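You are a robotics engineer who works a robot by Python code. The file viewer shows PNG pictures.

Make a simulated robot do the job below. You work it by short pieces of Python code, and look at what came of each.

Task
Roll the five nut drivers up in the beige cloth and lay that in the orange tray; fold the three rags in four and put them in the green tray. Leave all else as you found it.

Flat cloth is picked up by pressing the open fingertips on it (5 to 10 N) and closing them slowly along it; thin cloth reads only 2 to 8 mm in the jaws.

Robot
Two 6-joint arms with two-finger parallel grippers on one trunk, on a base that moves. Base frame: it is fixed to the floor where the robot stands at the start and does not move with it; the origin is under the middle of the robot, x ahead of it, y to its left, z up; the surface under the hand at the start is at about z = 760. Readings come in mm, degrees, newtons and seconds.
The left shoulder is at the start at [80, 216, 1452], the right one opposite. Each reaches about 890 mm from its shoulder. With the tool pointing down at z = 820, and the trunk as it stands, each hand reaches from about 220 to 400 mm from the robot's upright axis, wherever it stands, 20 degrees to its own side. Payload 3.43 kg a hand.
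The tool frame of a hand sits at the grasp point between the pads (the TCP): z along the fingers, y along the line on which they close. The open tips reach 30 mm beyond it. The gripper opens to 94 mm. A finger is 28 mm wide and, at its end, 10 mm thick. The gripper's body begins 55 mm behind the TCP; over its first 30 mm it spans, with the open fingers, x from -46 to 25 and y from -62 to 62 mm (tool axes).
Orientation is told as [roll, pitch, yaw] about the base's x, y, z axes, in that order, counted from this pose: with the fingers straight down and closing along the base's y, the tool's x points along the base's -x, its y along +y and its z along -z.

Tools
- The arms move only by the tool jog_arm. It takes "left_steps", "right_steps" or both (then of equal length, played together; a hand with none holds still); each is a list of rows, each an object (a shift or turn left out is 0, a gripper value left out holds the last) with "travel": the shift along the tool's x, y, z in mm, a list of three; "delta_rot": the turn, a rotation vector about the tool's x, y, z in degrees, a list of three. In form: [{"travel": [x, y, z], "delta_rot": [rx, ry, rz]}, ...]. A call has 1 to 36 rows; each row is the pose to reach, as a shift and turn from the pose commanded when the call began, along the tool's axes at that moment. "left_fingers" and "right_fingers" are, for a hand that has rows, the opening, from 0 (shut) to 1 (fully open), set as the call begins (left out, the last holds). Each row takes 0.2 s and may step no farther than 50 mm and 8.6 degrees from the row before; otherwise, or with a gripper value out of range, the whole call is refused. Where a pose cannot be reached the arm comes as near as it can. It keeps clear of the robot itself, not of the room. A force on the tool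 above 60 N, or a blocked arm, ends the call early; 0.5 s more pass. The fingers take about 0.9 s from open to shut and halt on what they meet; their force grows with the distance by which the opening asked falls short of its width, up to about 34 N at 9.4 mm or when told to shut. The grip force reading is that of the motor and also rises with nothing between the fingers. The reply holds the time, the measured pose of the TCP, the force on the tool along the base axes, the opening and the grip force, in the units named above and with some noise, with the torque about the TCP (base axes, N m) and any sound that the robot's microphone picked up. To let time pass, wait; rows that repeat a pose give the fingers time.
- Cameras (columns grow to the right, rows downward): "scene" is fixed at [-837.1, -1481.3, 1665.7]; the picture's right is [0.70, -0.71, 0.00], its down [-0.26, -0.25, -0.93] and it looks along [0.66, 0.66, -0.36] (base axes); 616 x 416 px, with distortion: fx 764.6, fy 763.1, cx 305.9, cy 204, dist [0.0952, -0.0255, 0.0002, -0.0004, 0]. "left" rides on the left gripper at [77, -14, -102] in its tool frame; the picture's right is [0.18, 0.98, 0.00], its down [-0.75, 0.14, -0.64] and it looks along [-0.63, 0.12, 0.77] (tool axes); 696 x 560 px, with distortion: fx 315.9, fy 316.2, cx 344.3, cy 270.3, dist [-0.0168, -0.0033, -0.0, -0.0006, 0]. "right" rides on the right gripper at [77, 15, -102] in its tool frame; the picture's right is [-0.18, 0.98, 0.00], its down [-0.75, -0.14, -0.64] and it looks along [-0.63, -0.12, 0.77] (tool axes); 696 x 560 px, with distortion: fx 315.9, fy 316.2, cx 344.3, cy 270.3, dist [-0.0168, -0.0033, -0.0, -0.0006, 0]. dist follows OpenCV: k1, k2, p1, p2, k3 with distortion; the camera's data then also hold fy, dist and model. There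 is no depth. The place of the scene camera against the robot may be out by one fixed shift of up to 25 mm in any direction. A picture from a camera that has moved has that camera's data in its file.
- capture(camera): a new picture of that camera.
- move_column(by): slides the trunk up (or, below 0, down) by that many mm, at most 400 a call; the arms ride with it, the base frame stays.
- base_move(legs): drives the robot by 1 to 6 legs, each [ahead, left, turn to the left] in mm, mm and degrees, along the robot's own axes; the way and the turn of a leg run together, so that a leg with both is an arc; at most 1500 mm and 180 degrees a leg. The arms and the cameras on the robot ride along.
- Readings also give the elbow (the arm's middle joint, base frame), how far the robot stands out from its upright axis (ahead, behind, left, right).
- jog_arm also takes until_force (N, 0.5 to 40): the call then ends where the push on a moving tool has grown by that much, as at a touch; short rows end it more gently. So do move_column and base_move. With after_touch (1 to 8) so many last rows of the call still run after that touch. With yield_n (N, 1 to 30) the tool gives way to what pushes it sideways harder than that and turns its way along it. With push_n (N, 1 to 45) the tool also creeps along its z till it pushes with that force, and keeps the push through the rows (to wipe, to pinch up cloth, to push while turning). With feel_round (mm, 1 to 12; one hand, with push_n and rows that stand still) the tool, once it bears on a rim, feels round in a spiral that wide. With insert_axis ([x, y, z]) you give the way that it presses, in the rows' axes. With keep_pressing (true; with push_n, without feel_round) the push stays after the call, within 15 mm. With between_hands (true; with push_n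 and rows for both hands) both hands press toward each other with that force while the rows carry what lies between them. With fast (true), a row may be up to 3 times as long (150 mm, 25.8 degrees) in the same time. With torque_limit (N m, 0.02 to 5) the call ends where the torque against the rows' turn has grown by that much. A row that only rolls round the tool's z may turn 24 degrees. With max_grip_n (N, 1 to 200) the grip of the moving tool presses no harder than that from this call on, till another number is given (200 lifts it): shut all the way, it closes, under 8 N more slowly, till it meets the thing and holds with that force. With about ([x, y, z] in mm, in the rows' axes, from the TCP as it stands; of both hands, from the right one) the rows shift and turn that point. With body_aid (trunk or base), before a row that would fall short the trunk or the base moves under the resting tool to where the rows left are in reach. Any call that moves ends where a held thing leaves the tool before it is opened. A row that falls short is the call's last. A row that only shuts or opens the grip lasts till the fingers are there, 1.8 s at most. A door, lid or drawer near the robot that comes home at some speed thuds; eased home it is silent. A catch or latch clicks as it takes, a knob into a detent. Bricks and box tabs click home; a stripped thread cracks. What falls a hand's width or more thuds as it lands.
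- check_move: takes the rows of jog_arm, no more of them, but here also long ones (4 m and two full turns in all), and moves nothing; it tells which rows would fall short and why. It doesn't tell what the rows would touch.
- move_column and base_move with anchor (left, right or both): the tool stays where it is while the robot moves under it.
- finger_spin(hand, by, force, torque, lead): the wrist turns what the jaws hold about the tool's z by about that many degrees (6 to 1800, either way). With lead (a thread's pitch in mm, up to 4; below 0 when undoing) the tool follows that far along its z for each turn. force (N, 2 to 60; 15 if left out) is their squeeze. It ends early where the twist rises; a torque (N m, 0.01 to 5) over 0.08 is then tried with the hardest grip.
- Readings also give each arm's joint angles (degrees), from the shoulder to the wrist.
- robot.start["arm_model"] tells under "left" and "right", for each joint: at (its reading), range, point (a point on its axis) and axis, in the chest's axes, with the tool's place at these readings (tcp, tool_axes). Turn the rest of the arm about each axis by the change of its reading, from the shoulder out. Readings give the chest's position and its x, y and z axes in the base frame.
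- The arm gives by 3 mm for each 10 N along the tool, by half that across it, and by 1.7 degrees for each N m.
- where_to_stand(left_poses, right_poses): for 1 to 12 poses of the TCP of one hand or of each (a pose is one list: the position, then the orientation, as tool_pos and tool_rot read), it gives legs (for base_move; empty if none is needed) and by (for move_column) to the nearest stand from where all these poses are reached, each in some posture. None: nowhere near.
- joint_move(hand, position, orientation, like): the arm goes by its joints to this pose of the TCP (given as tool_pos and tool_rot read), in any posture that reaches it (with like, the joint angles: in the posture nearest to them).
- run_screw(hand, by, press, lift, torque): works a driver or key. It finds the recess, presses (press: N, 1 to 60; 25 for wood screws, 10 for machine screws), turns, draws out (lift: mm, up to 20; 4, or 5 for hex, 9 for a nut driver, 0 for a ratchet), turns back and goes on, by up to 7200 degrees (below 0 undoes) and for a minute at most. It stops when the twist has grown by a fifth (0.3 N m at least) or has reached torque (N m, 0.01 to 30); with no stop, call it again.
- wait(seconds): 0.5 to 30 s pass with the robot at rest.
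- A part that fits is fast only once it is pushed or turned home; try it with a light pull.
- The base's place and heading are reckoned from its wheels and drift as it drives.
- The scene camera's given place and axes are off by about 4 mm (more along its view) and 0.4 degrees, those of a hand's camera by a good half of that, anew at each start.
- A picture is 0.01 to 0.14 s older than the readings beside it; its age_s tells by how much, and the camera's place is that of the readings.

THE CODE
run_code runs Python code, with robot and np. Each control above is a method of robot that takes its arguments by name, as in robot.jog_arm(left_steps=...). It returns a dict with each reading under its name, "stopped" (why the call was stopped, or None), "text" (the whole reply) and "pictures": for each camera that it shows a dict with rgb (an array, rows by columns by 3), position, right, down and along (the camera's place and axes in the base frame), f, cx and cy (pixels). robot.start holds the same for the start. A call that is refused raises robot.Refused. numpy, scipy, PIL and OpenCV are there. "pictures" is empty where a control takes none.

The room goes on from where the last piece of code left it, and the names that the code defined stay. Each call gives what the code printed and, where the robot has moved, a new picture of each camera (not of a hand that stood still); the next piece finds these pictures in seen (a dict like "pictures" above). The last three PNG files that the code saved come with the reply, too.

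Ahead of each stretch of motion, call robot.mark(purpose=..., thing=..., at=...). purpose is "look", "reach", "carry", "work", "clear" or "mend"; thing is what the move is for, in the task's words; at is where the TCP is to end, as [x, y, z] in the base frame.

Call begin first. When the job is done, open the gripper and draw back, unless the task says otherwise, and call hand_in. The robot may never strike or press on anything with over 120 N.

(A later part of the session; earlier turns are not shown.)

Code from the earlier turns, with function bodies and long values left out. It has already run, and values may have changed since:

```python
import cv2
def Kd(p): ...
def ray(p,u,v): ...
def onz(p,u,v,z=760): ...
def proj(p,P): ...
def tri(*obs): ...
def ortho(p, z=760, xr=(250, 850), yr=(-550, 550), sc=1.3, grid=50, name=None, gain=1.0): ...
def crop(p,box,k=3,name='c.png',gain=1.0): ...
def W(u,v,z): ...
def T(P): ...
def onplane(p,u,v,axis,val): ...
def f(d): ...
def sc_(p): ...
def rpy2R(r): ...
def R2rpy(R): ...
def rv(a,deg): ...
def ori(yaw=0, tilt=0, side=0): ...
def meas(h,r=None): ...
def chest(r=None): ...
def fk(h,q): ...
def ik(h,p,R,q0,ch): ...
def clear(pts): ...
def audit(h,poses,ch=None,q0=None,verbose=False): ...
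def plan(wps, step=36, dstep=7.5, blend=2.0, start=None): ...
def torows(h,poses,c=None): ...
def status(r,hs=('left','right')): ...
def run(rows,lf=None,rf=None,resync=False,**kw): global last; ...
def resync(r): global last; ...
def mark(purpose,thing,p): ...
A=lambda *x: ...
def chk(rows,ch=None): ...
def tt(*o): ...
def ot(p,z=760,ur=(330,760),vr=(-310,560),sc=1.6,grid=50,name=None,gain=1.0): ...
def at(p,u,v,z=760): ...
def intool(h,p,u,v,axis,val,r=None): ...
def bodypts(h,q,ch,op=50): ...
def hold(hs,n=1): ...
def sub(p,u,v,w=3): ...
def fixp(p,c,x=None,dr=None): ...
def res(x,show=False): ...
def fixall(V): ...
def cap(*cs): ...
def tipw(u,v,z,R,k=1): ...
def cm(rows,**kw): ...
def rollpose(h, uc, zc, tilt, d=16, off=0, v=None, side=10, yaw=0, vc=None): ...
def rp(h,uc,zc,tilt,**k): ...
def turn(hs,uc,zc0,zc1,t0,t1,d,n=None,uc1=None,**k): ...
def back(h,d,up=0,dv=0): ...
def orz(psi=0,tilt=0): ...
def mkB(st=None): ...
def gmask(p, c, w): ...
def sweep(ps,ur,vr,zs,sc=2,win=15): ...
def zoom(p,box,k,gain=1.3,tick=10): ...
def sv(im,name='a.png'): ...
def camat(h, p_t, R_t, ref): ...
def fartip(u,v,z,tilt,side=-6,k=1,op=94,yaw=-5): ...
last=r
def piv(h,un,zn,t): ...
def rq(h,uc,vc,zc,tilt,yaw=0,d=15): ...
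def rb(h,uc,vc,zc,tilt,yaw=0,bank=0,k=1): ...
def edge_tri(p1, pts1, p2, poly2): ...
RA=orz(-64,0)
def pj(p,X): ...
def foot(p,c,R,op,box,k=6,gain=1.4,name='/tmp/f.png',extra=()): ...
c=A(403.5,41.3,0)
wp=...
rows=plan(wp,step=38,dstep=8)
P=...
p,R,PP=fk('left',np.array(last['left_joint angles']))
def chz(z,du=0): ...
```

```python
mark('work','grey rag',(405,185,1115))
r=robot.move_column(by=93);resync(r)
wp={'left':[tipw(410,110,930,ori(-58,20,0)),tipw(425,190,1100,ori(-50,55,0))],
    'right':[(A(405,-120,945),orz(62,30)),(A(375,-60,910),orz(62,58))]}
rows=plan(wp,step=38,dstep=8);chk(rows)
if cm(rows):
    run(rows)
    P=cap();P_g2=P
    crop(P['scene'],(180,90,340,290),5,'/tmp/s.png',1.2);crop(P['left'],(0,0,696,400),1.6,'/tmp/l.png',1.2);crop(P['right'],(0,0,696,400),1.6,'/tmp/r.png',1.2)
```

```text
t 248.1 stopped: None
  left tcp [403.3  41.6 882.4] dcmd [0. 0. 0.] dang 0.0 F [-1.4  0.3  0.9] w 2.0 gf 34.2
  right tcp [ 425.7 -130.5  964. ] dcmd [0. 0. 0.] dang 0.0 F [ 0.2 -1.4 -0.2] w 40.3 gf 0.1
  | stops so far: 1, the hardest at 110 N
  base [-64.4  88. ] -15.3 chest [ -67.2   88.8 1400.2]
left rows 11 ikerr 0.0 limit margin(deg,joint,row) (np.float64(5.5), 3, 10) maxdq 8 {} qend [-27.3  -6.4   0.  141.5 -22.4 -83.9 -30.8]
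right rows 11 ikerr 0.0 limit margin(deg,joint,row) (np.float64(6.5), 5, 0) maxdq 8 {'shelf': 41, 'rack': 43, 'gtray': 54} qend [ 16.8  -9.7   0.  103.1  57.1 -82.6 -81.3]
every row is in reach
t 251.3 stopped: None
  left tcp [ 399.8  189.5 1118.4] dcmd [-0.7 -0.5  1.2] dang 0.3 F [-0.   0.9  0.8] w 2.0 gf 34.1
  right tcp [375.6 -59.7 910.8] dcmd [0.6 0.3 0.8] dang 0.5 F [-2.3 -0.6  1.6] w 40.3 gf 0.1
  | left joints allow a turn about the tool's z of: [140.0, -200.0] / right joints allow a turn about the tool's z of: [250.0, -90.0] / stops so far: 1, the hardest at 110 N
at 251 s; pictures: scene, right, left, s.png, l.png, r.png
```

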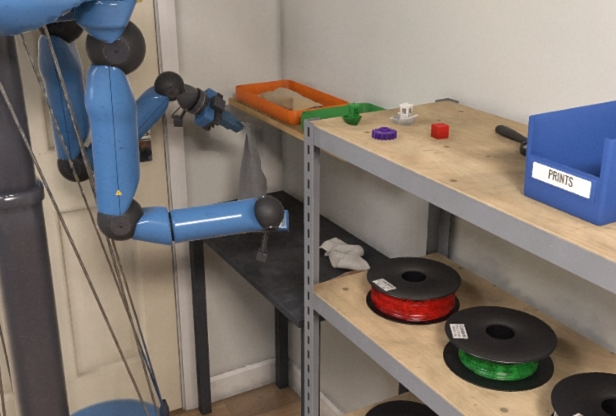

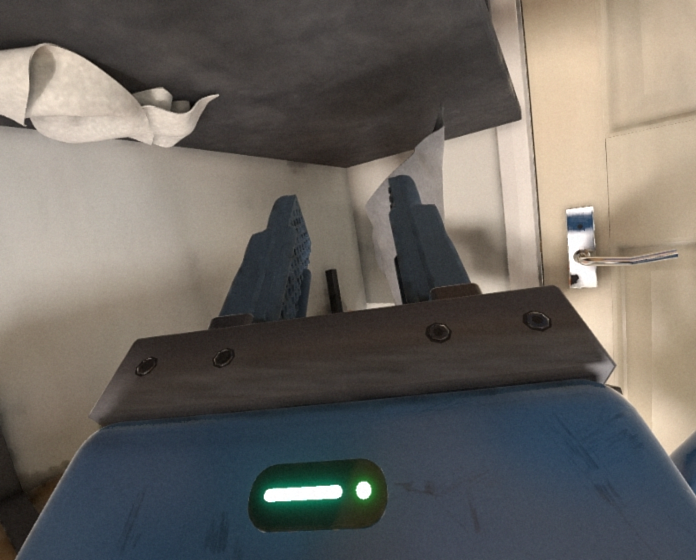

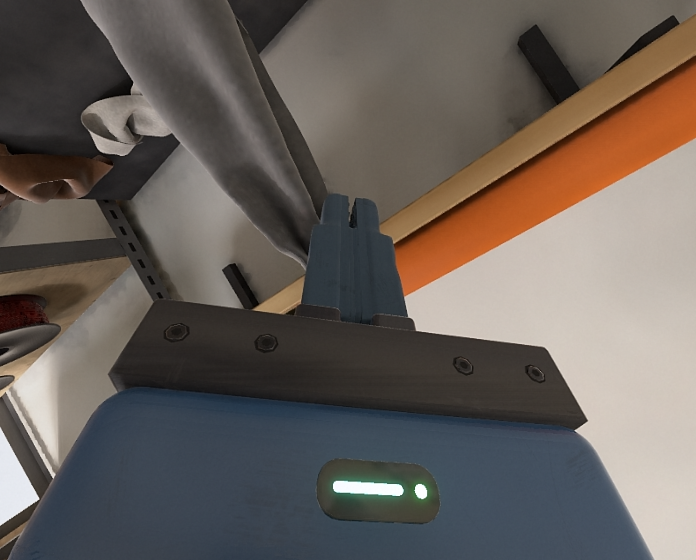

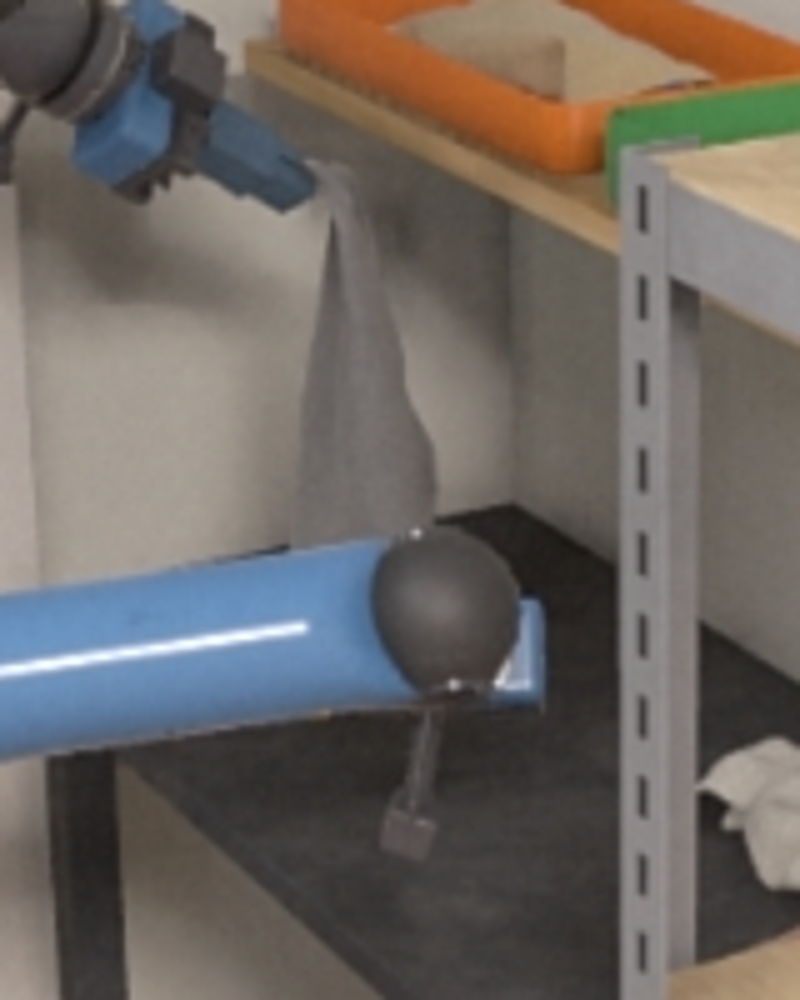

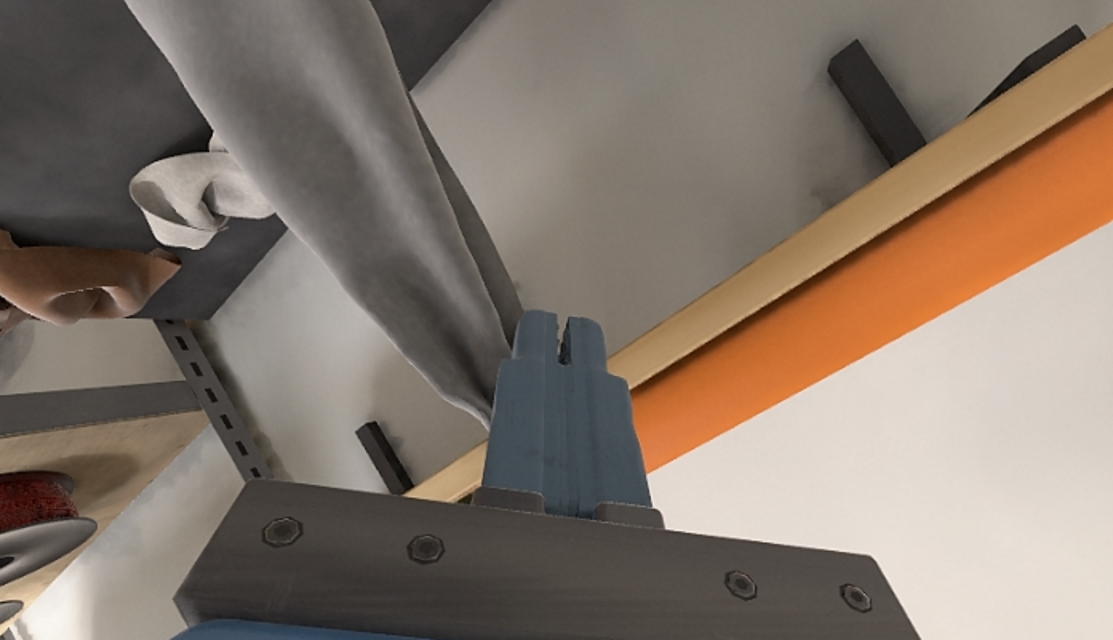

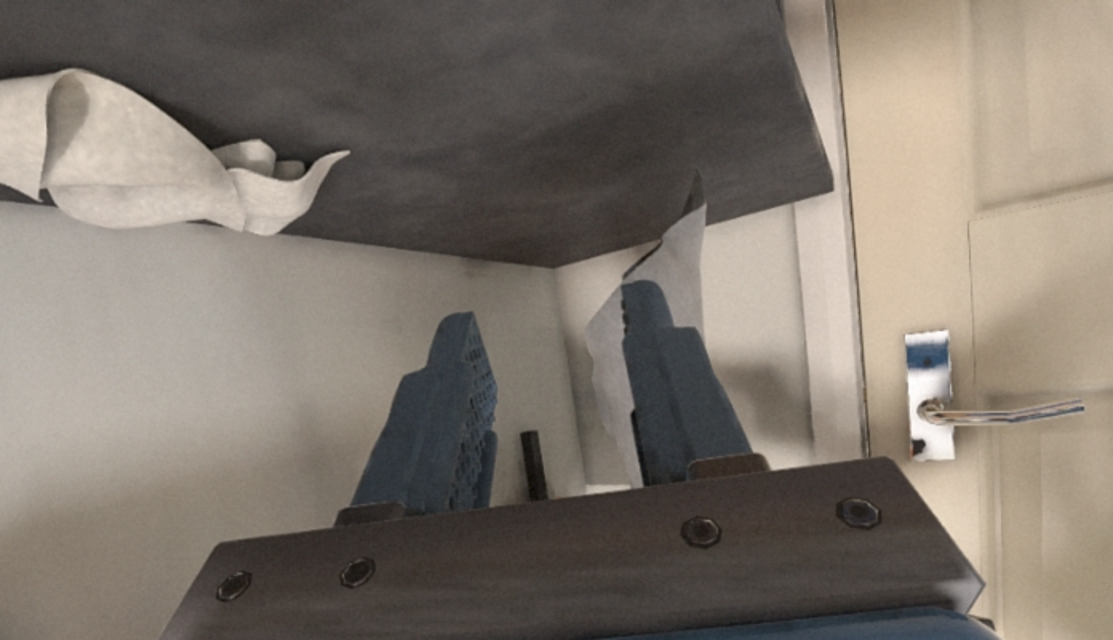

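```python
sv(zoom(P['right'],(330,85,490,315),4,1.4),'/tmp/r.png')
sv(zoom(P['scene'],(220,110,300,250),7,1.3),'/tmp/s.png')
def onv(p,x,y,v):
    o=T(p['position']);X=at(p,x,y,o[2]+ (100 if False else -100)) 
    d=X-o
    # make sure that the ray points forward
    if d@T(p['along'])<0: d=-d
    return o+d*(v-o[1])/d[1]
for px in[(435,104),(366,203),(441,126),(413,151)]:
    print(px,[onv(P['right'],*px,v) for v in(140,170,200)])
```

```text
(435, 104) [array([391.3, 140. , 805.1]), array([399.9, 170. , 795.8]), array([408.5, 200. , 786.5])]
(366, 203) [array([477. , 140. , 879.6]), array([494. , 170. , 877.6]), array([511.1, 200. , 875.7])]
(441, 126) [array([388.3, 140. , 825.3]), array([396.6, 170. , 817.9]), array([404.9, 200. , 810.6])]
(413, 151) [array([417.4, 140. , 840. ]), array([428.5, 170. , 834.1]), array([439.6, 200. , 828.2])]
at 251 s; pictures: r.png, s.png
```

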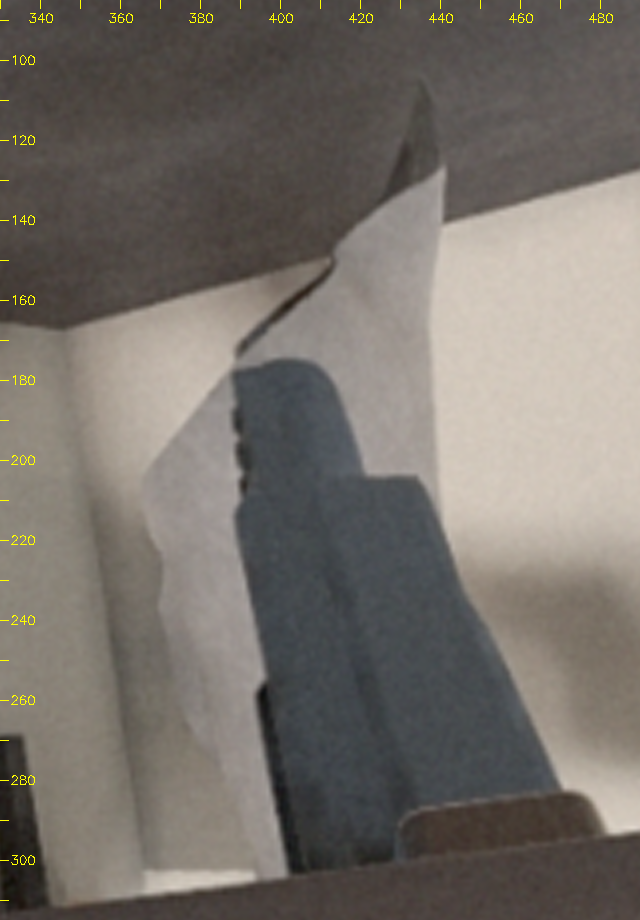

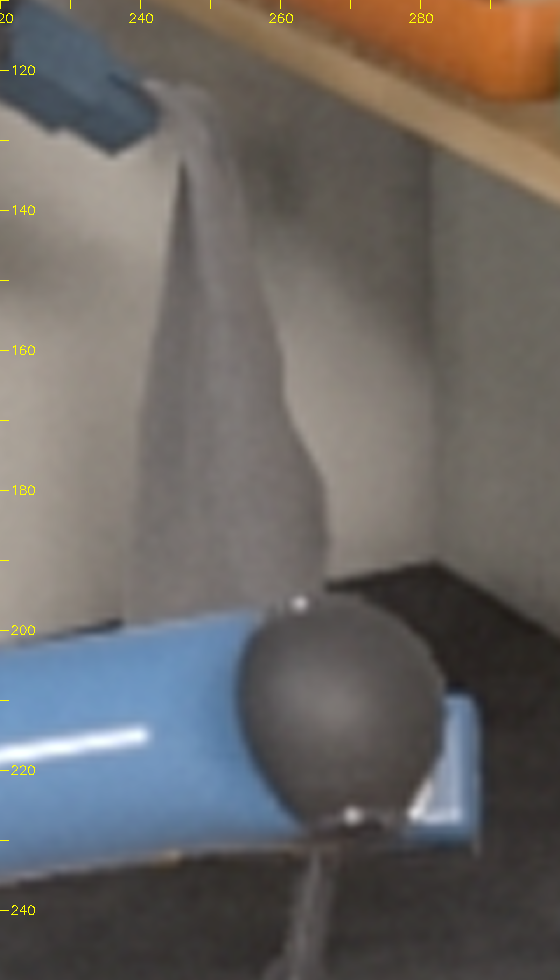

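```python
RL=rv([0,0,1],-85)@ori(-50,55,0)
wp={'left':[tipw(400,170,1100,RL,.8)],'right':[tipw(400,0,945,orz(86,55))]}
rows=plan(wp,step=38,dstep=7.5,blend=3);chk(rows)
if cm(rows):
    mark('reach','grey rag',rows['right'][-1][0])
    run(rows,rf=50)
    P=cap();P_g3=P
    sv(zoom(P['scene'],(190,100,320,260),6,1.3),'/tmp/s.png');crop(P['left'],(0,0,696,400),1.6,'/tmp/l.png',1.2);sv(zoom(P['right'],(220,0,480,310),3,1.4),'/tmp/r.png')
```

```text
left rows 18 ikerr 0.0 limit margin(deg,joint,row) (np.float64(0.2), 5, 17) maxdq 8 {'shelf': 41, 'trays': 55} qend [   9.1   11.9    0.   119.3   64.2 -114.8 -105.8]
right rows 18 ikerr 0.0 limit margin(deg,joint,row) (np.float64(12.6), 5, 17) maxdq 1 {'rack': 49} qend [   9.6    4.2    0.    99.3   56.6 -102.4  -82.1]
every row is in reach
t 259.4 stopped: None
  left tcp [ 397.6  194.5 1118.2] dcmd [-0.3  0.1  1. ] dang 0.1 F [0.7 0.1 2.4] w 1.7 gf 34.4
  right tcp [398.6 -23.6 962.5] dcmd [0.3 0.9 0.3] dang 0.5 F [-1.6 -1.4  0.7] w 50.5 gf 0.1
  | left joints allow a turn about the tool's z of: [60.0, -270.0] / right joints allow a turn about the tool's z of: [250.0, -90.0] / stops so far: 1, the hardest at 110 N
at 260 s; pictures: scene, right, left, s.png, l.png, r.png
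```

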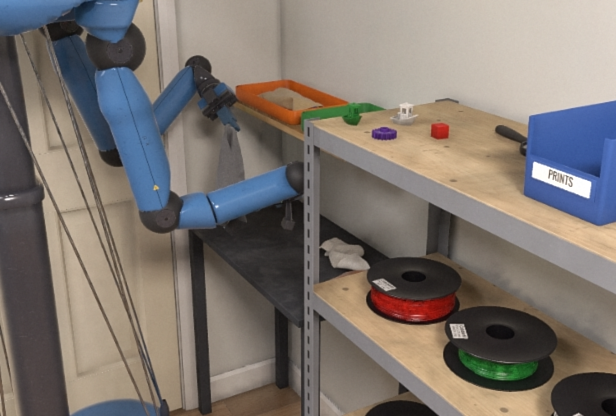

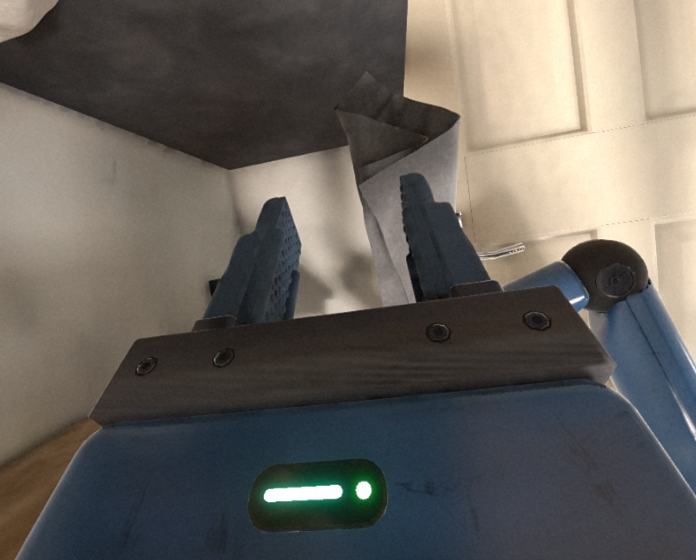

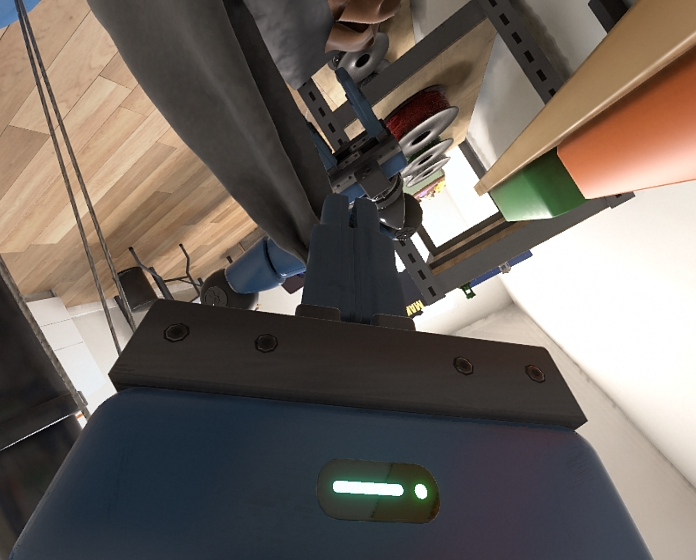

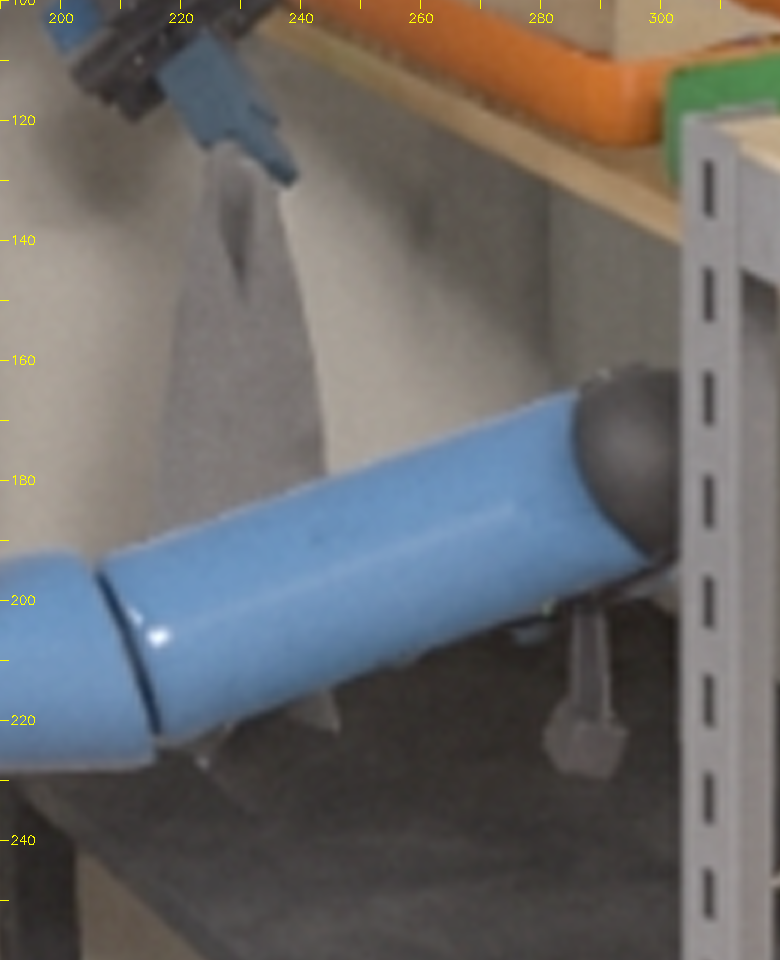

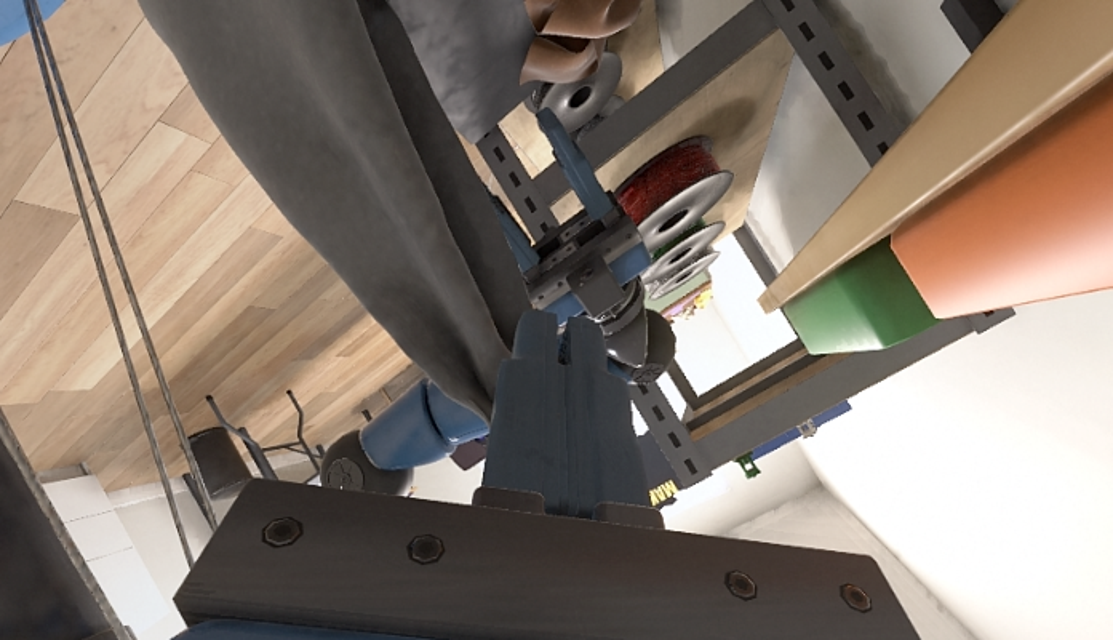

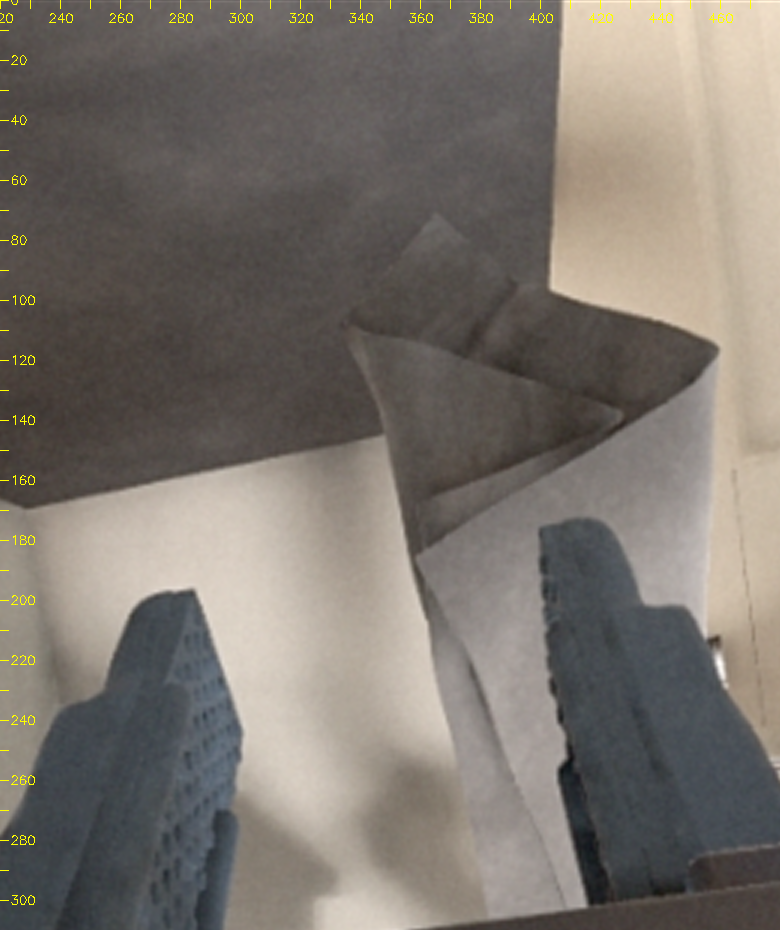

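```python
def moved(p,ang,c0,c1):
    # picture p as if it had been taken after the scene was turned by ang about z and shifted from c0 to c1
    Z=rv([0,0,1],ang);q=dict(p)
    q['position']=W(*(c1+Z@(T(p['position'])-c0)))
    for k in('right','down','along'): q[k]=W(*(Z@T(p[k])))
    return q
Ro=moved(P_g2['right'],-85,A(399.8,189.5,1118.4)+30*ori(-50,55,0)[:,2],meas('left')[0]+30*RL[:,2])
P=cap('right','scene');Rn=P['right']
print('side corner',tt((Ro,365.5,203),(Rn,358,185)))
print('low corner',tt((Ro,435,104),(Rn,365,71)), tt((P['scene'],246,222),(Rn,365,71)))
print('fold end',tt((Ro,441,126),(Rn,459,116)),tt((P['scene'],224,228),(Rn,459,116)))
print('bottom edge',edge_tri(Rn,[(372,177),(390,167),(420,148)],Ro,[(365.5,203),(388,177),(413,151),(425,137),(441,126)]))
print('up edge',edge_tri(Rn,[(366,202),(376,220),(392,262)],Ro,[(365.5,203),(370,222),(370,242),(378,268),(390,285),(395,303)]))
sv(zoom(Rn,(325,60,475,310),4,1.5),'/tmp/r.png')
```

```text
side corner (array([401.6,  95.6, 896.6]), [16.7, 27.9])
low corner (array([390.5, 190. , 791.1]), [0.8, 0.9]) (array([384.3,  80.1, 859.2]), [4.8, 21.8])
fold end (array([299.4, 212.5, 841.6]), [7.0, 5.6]) (array([322.8,  94.8, 873.4]), [3.6, 15.0])
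bottom edge [(array([390.5, 100.5, 894.5]), 39.0), (array([376.1, 106.8, 891.9]), 31.8), (array([351.6, 116.6, 886.7]), 17.0)]
up edge [(array([399.4,  91.7, 931.1]), 0.5), (array([394.2,  96.5, 945.5]), 0.2), (array([387.5, 114.4, 980.8]), 0.2)]
at 260 s; pictures: r.png
```

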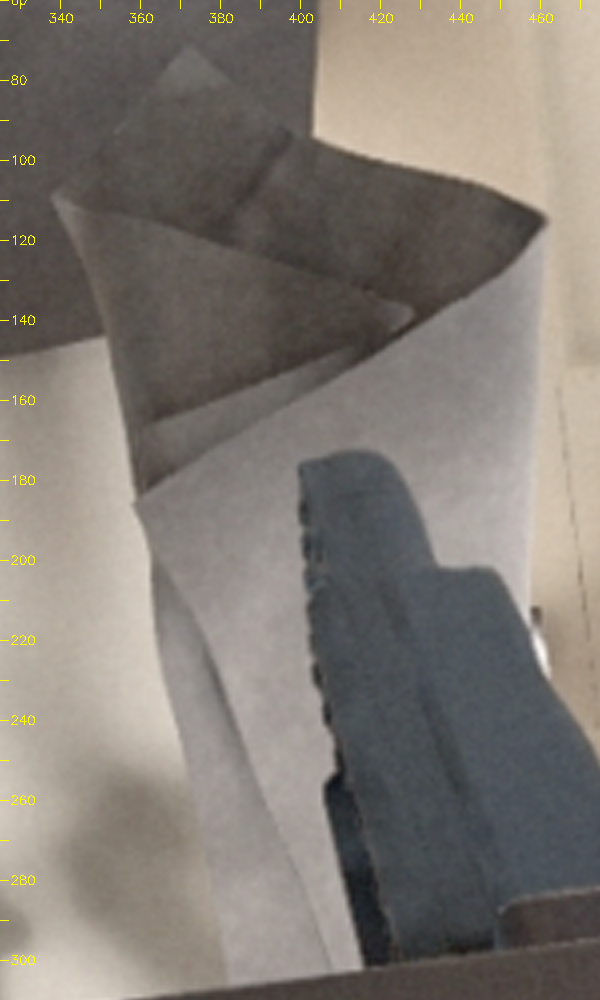

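```python
rows=plan({'right':[tipw(418,38,935,orz(98,55),.7)]},blend=1.5);chk(rows)
if cm(rows):
    run(rows)
    P=cap('right','scene');Rn2=P['right']
    sv(zoom(Rn2,(280,20,520,310),4,1.4),'/tmp/r.png')
```

```text
right rows 4 ikerr 0.0 limit margin(deg,joint,row) (np.float64(10.4), 5, 3) maxdq 5 {'shelf': 33, 'gtray': 48} qend [   3.1   12.6    0.    86.8   56.1 -104.6  -88.7]
every row is in reach
t 261.2 stopped: None
  right tcp [421.7  13.9 953. ] dcmd [0.2 0.2 0.8] dang 0.3 F [-1.5 -3.7  2. ] w 50.5 gf 0.1
  | right joints allow a turn about the tool's z of: [260.0, -80.0] / stops so far: 1, the hardest at 110 N
at 261 s; pictures: scene, right, r.png
```

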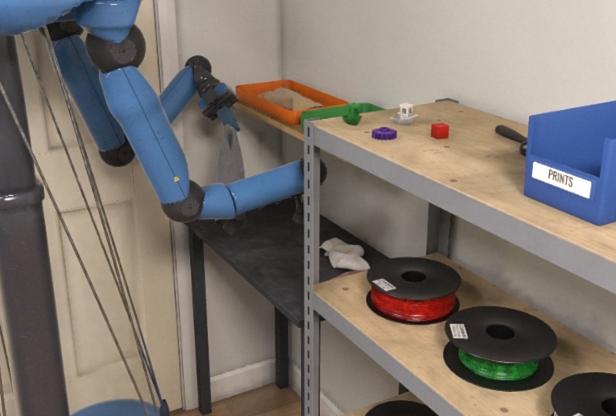

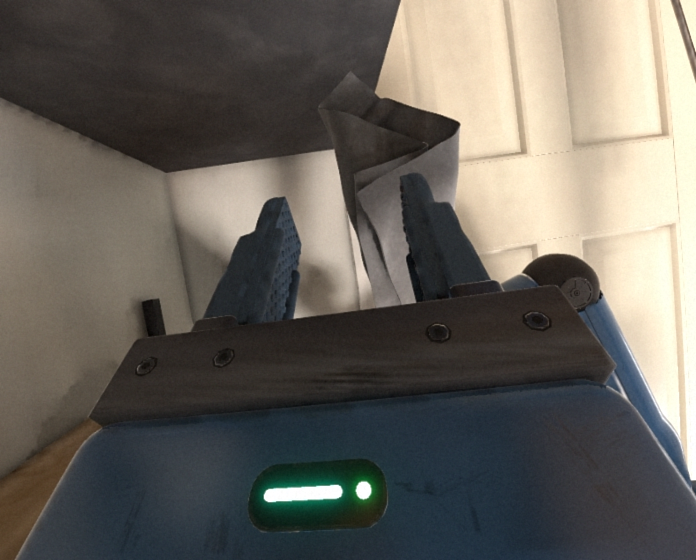

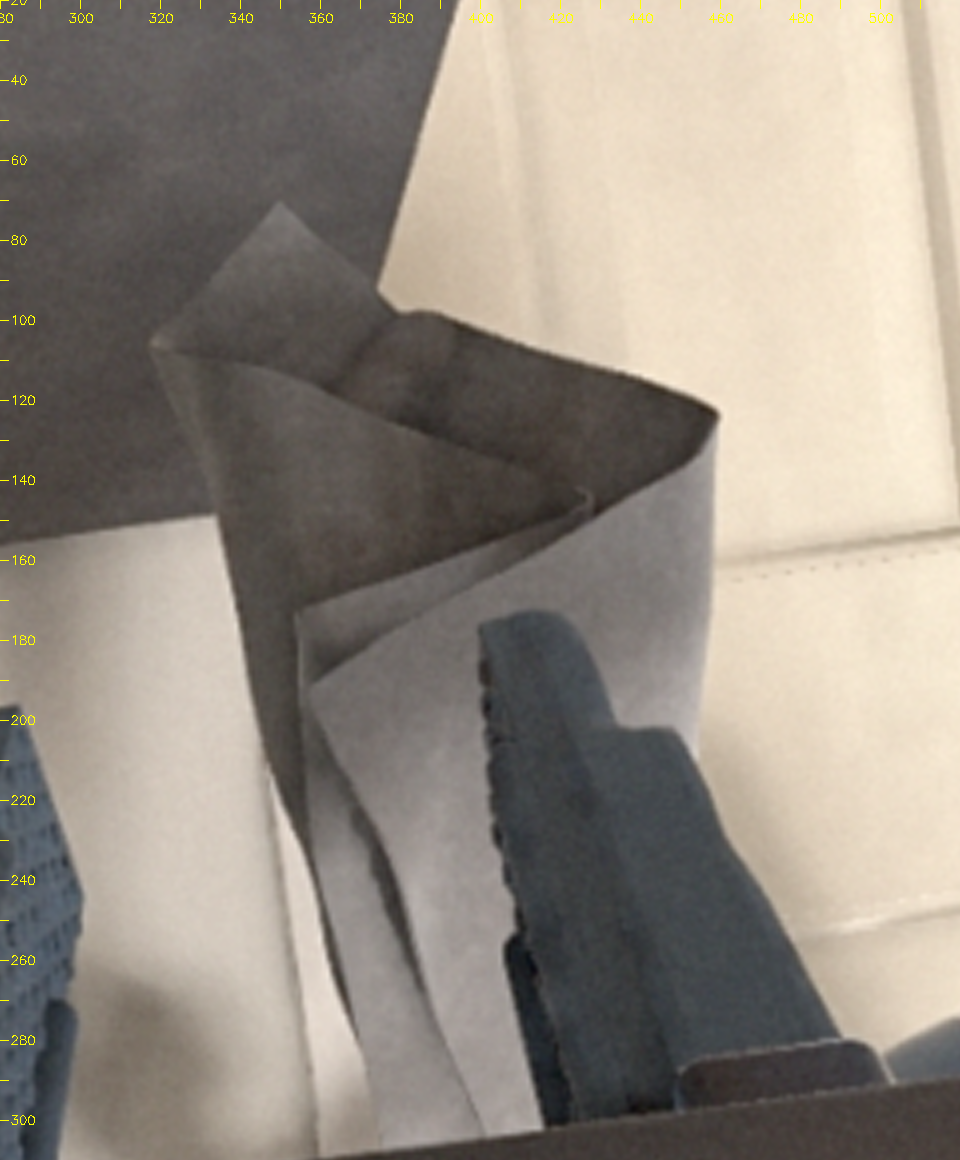

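```python
print('lit corner',tt((Rn,358.3,185.3),(Rn2,357.3,191.3)))
print('other corner',tt((Rn,359,167),(Rn2,354.3,172.7)), tt((Ro,365.5,203),(Rn2,354.3,172.7)))
print('low',tt((Rn,372,71),(Rn2,350,70.5)))
print('fold end',tt((Rn,461.5,115.5),(Rn2,459.5,123.5)))
print('pleat in',tt((Rn,428,138),(Rn2,428,144)))
print('pleat out',tt((Rn,338,109),(Rn2,317.5,106)))
X=tt((Rn,358.3,185.3),(Rn2,357.3,191.3))[0];print('in old',pj(Ro,X),np.linalg.norm(X-meas('left')[0]-30*RL[:,2]))
for i in range(3):
    Q=cap('right')['right'];print(np.abs(Q['rgb'][60:300,320:470].astype(int)-Rn2['rgb'][60:300,320:470]).mean())
```

```text
lit corner (array([405.4, 110.4, 914.7]), [0.3, 0.4])
other corner (array([404.2, 125.6, 897.9]), [0.5, 0.5]) (array([404.3,  94.4, 890.3]), [11.8, 23.6])
low (array([384.2, 226.4, 773.5]), [0.6, 0.7])
fold end (array([313.4, 143.4, 868.1]), [0.0, 0.0])
pleat in (array([344.1, 133.3, 883.4]), [0.2, 0.2])
pleat out (array([423.3, 187.2, 821.1]), [0.7, 0.9])
in old [[385.1 231.4]] 195.5964311461532
8.760388888888889
3.5557685185185184
6.555962962962963
at 261 s; pictures: none, as the robot has not moved
```

```python
RL2=rv([0,0,1],-83)@ori(-108,56,0)
rows=plan({'left':[tipw(425,170,1100,RL2,.8)]},dstep=8,blend=3);chk(rows)
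if cm(rows):
    run(rows)
    P=cap();P_g4=P
    sv(zoom(P['right'],(250,10,520,310),3,1.4),'/tmp/r.png');crop(P['left'],(0,0,696,400),1.6,'/tmp/l.png',1.3);sv(zoom(P['scene'],(190,100,320,260),6,1.3),'/tmp/s.png')
```

```text
left rows 12 ikerr 0.0 limit margin(deg,joint,row) (np.float64(0.3), 5, 0) maxdq 7 {'shelf': 21, 'trays': 10} qend [   8.9   14.1    0.   115.4   63.3 -112.  -164.3]
every row is in reach
t 263.9 stopped: None
  left tcp [ 421.8  194.1 1118.3] dcmd [-0.1 -0.6  1.5] dang 0.2 F [-1.1  0.1  1.4] w 1.7 gf 34.3
  | left joints allow a turn about the tool's z of: [0.0, -330.0] / stops so far: 1, the hardest at 110 N
at 264 s; pictures: scene, left, r.png, l.png, s.png
```

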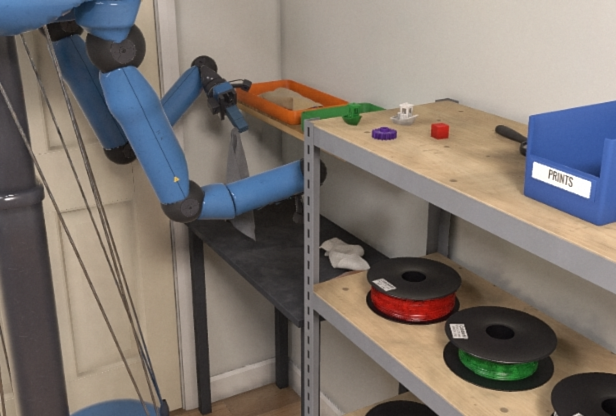

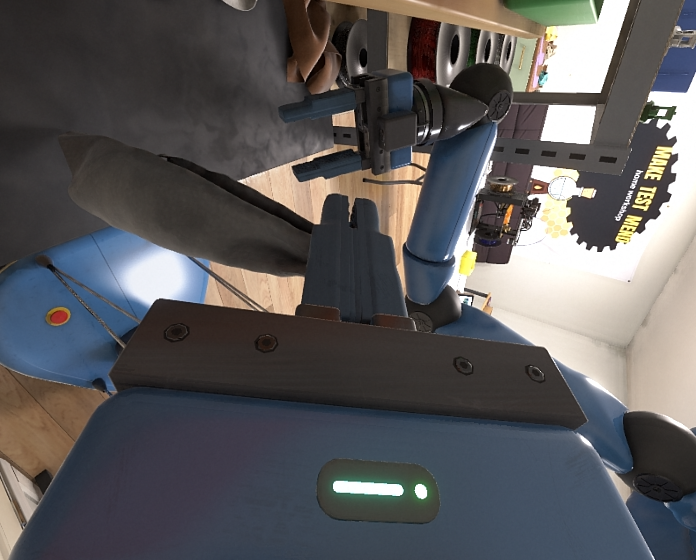

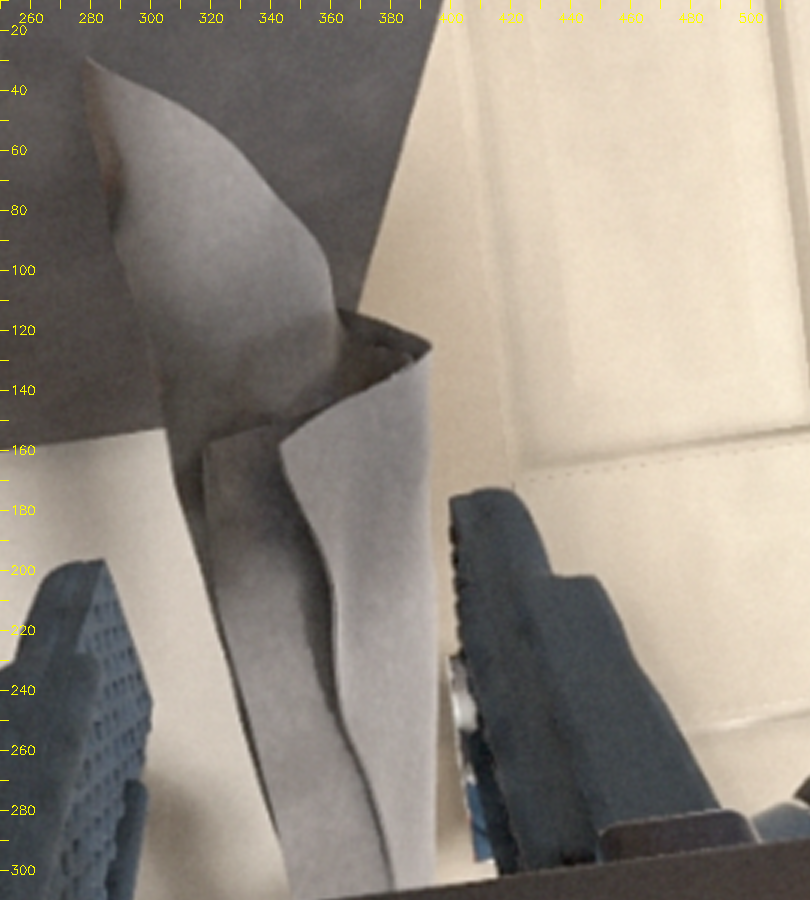

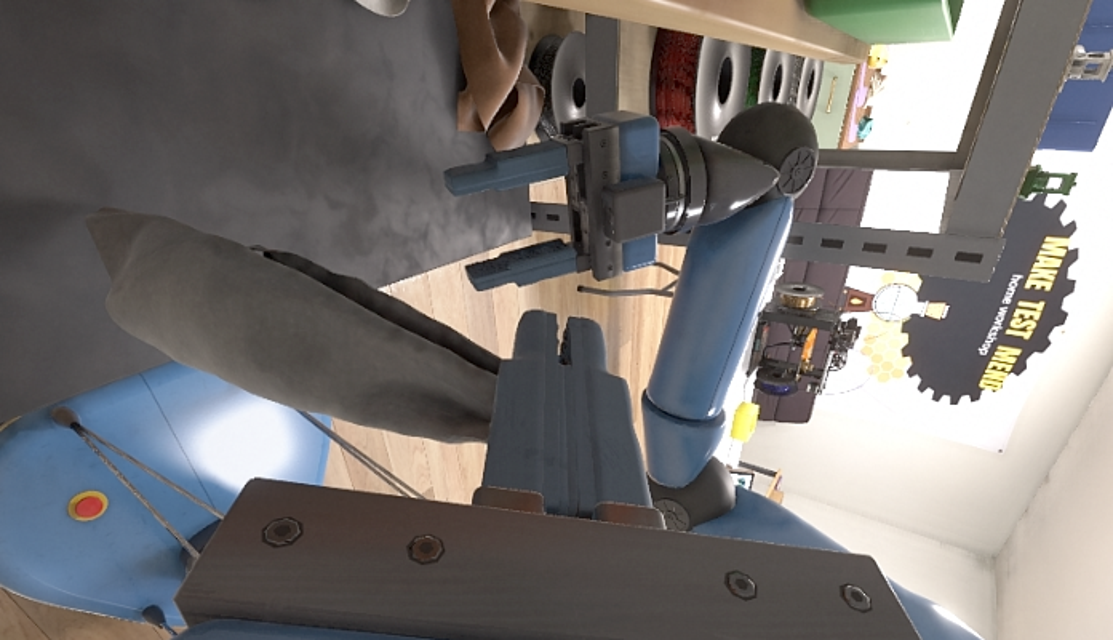

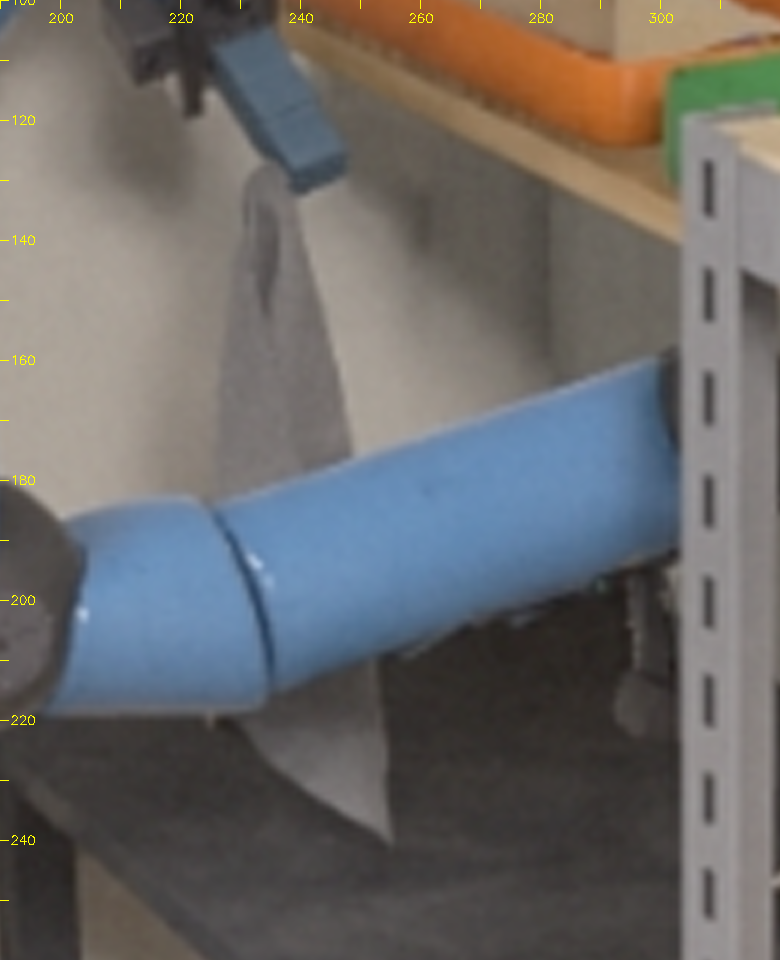

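```python
def chk(rows,ch=None,need=14):
    import io,contextlib,re
    ok=True
    for h in rows:
        b=io.StringIO()
        with contextlib.redirect_stdout(b): audit(h,rows[h],ch)
        t=b.getvalue().replace('np.float64','');print(t,end='')
        d=eval(t[t.index('{'):t.index('}')+1])
        if d and min(d.values())<need: ok=False
    return ok
P=cap();P_g4=P
sv(zoom(P['left'],(50,110,330,290),4,2.0),'/tmp/l.png')
sv(zoom(P['right'],(270,20,420,310),4,1.4),'/tmp/r.png')
# epipolar traces of the two corners
im=zoom(P['left'],(120,130,260,220),8,2.2)
for px,col in[((343.5,157),(0,255,0)),((317.5,158),(255,0,0))]:
    X=[onv(P['right'],*px,v) for v in range(100,191,10)];q=(pj(P['left'],X)-(120,130))*8
    for a,v in zip(q,range(100,191,10)): cv2.circle(im,(int(a[0]),int(a[1])),2,col,-1);cv2.putText(im,str(v),(int(a[0])+4,int(a[1])),0,.35,col,1)
sv(im,'/tmp/c.png')
```

```text
at 265 s; pictures: l.png, r.png, c.png
```

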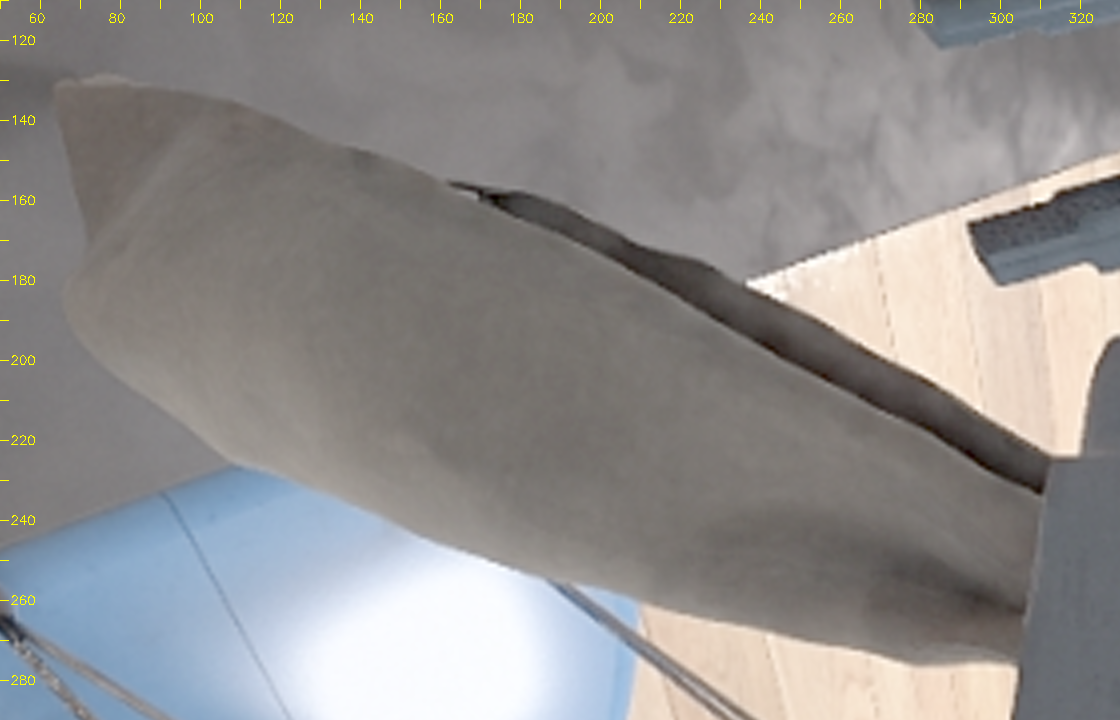

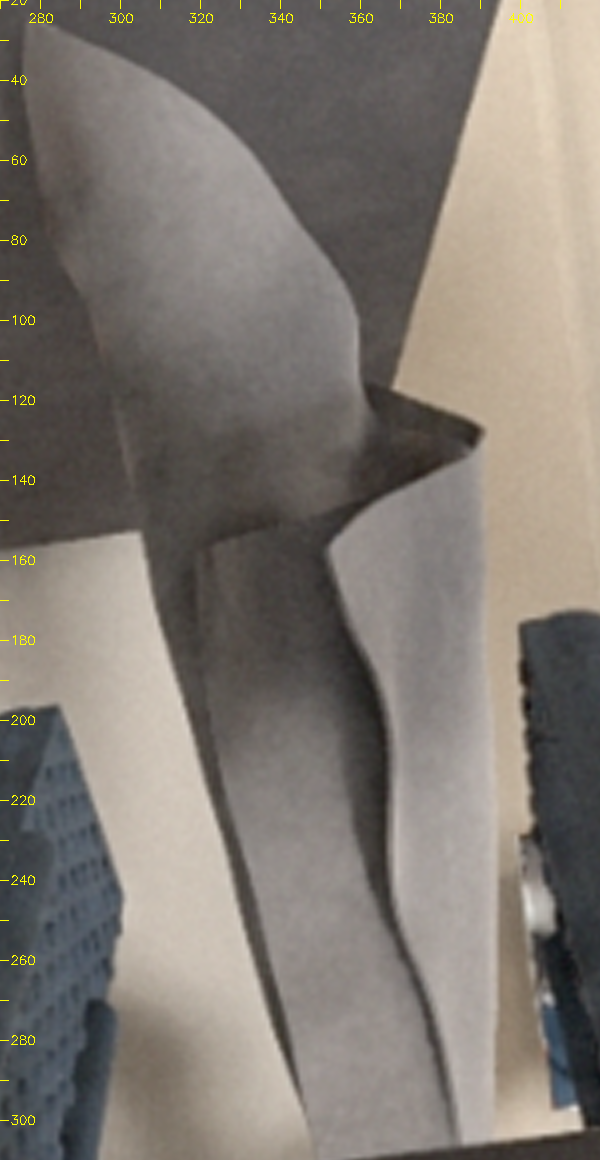

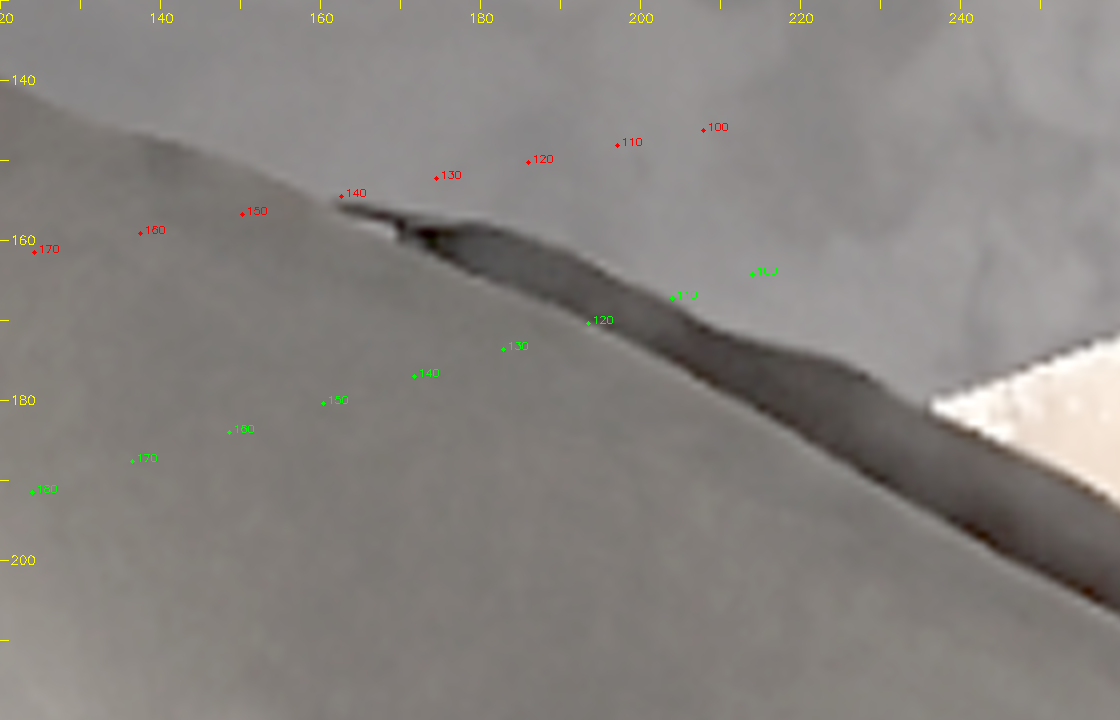

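```python
r=robot.wait(seconds=1.0);last=r
Ra=cap('right')['right']
X0=onv(Ra,350,157,146);print(X0,onv(Ra,319,157,140))
RG=orz(108,68)
def gpose(X,R,bk=0,x=9,z=8): return (X-x*R[:,0]-(z+bk)*R[:,2],R)
rows=plan({'right':[gpose(X0,RG,65)+(.8,)]},blend=1.5)
if chk(rows) and cm(rows):
    run(rows,rf=26)
    P=cap();Rb=P['right']
    sv(np.hstack([zoom(Ra,(280,60,420,310),4,1.4),zoom(Rb,(280,60,420,310),4,1.4)]),'/tmp/r.png');sv(zoom(P['left'],(50,60,330,290),4,2.0),'/tmp/l.png')
```

```text
[404.3 146.  881.1] [428.9 140.  879.1]
right rows 5 ikerr 0.0 limit margin(deg,joint,row) ((10.8), 5, 0) maxdq 8 {'shelf': 33, 'gtray': 50} qend [  -4.    20.8    0.    61.1   65.8 -100.  -103. ]
every row is in reach
t 267.0 stopped: None
  right tcp [424.2  85.7 918.2] dcmd [0.  0.9 1.5] dang 0.3 F [-2.3  0.1  2.2] w 26.4 gf 0.1
  | right joints allow a turn about the tool's z of: [270.0, -70.0] / stops so far: 1, the hardest at 110 N
at 267 s; pictures: scene, right, r.png, l.png
```

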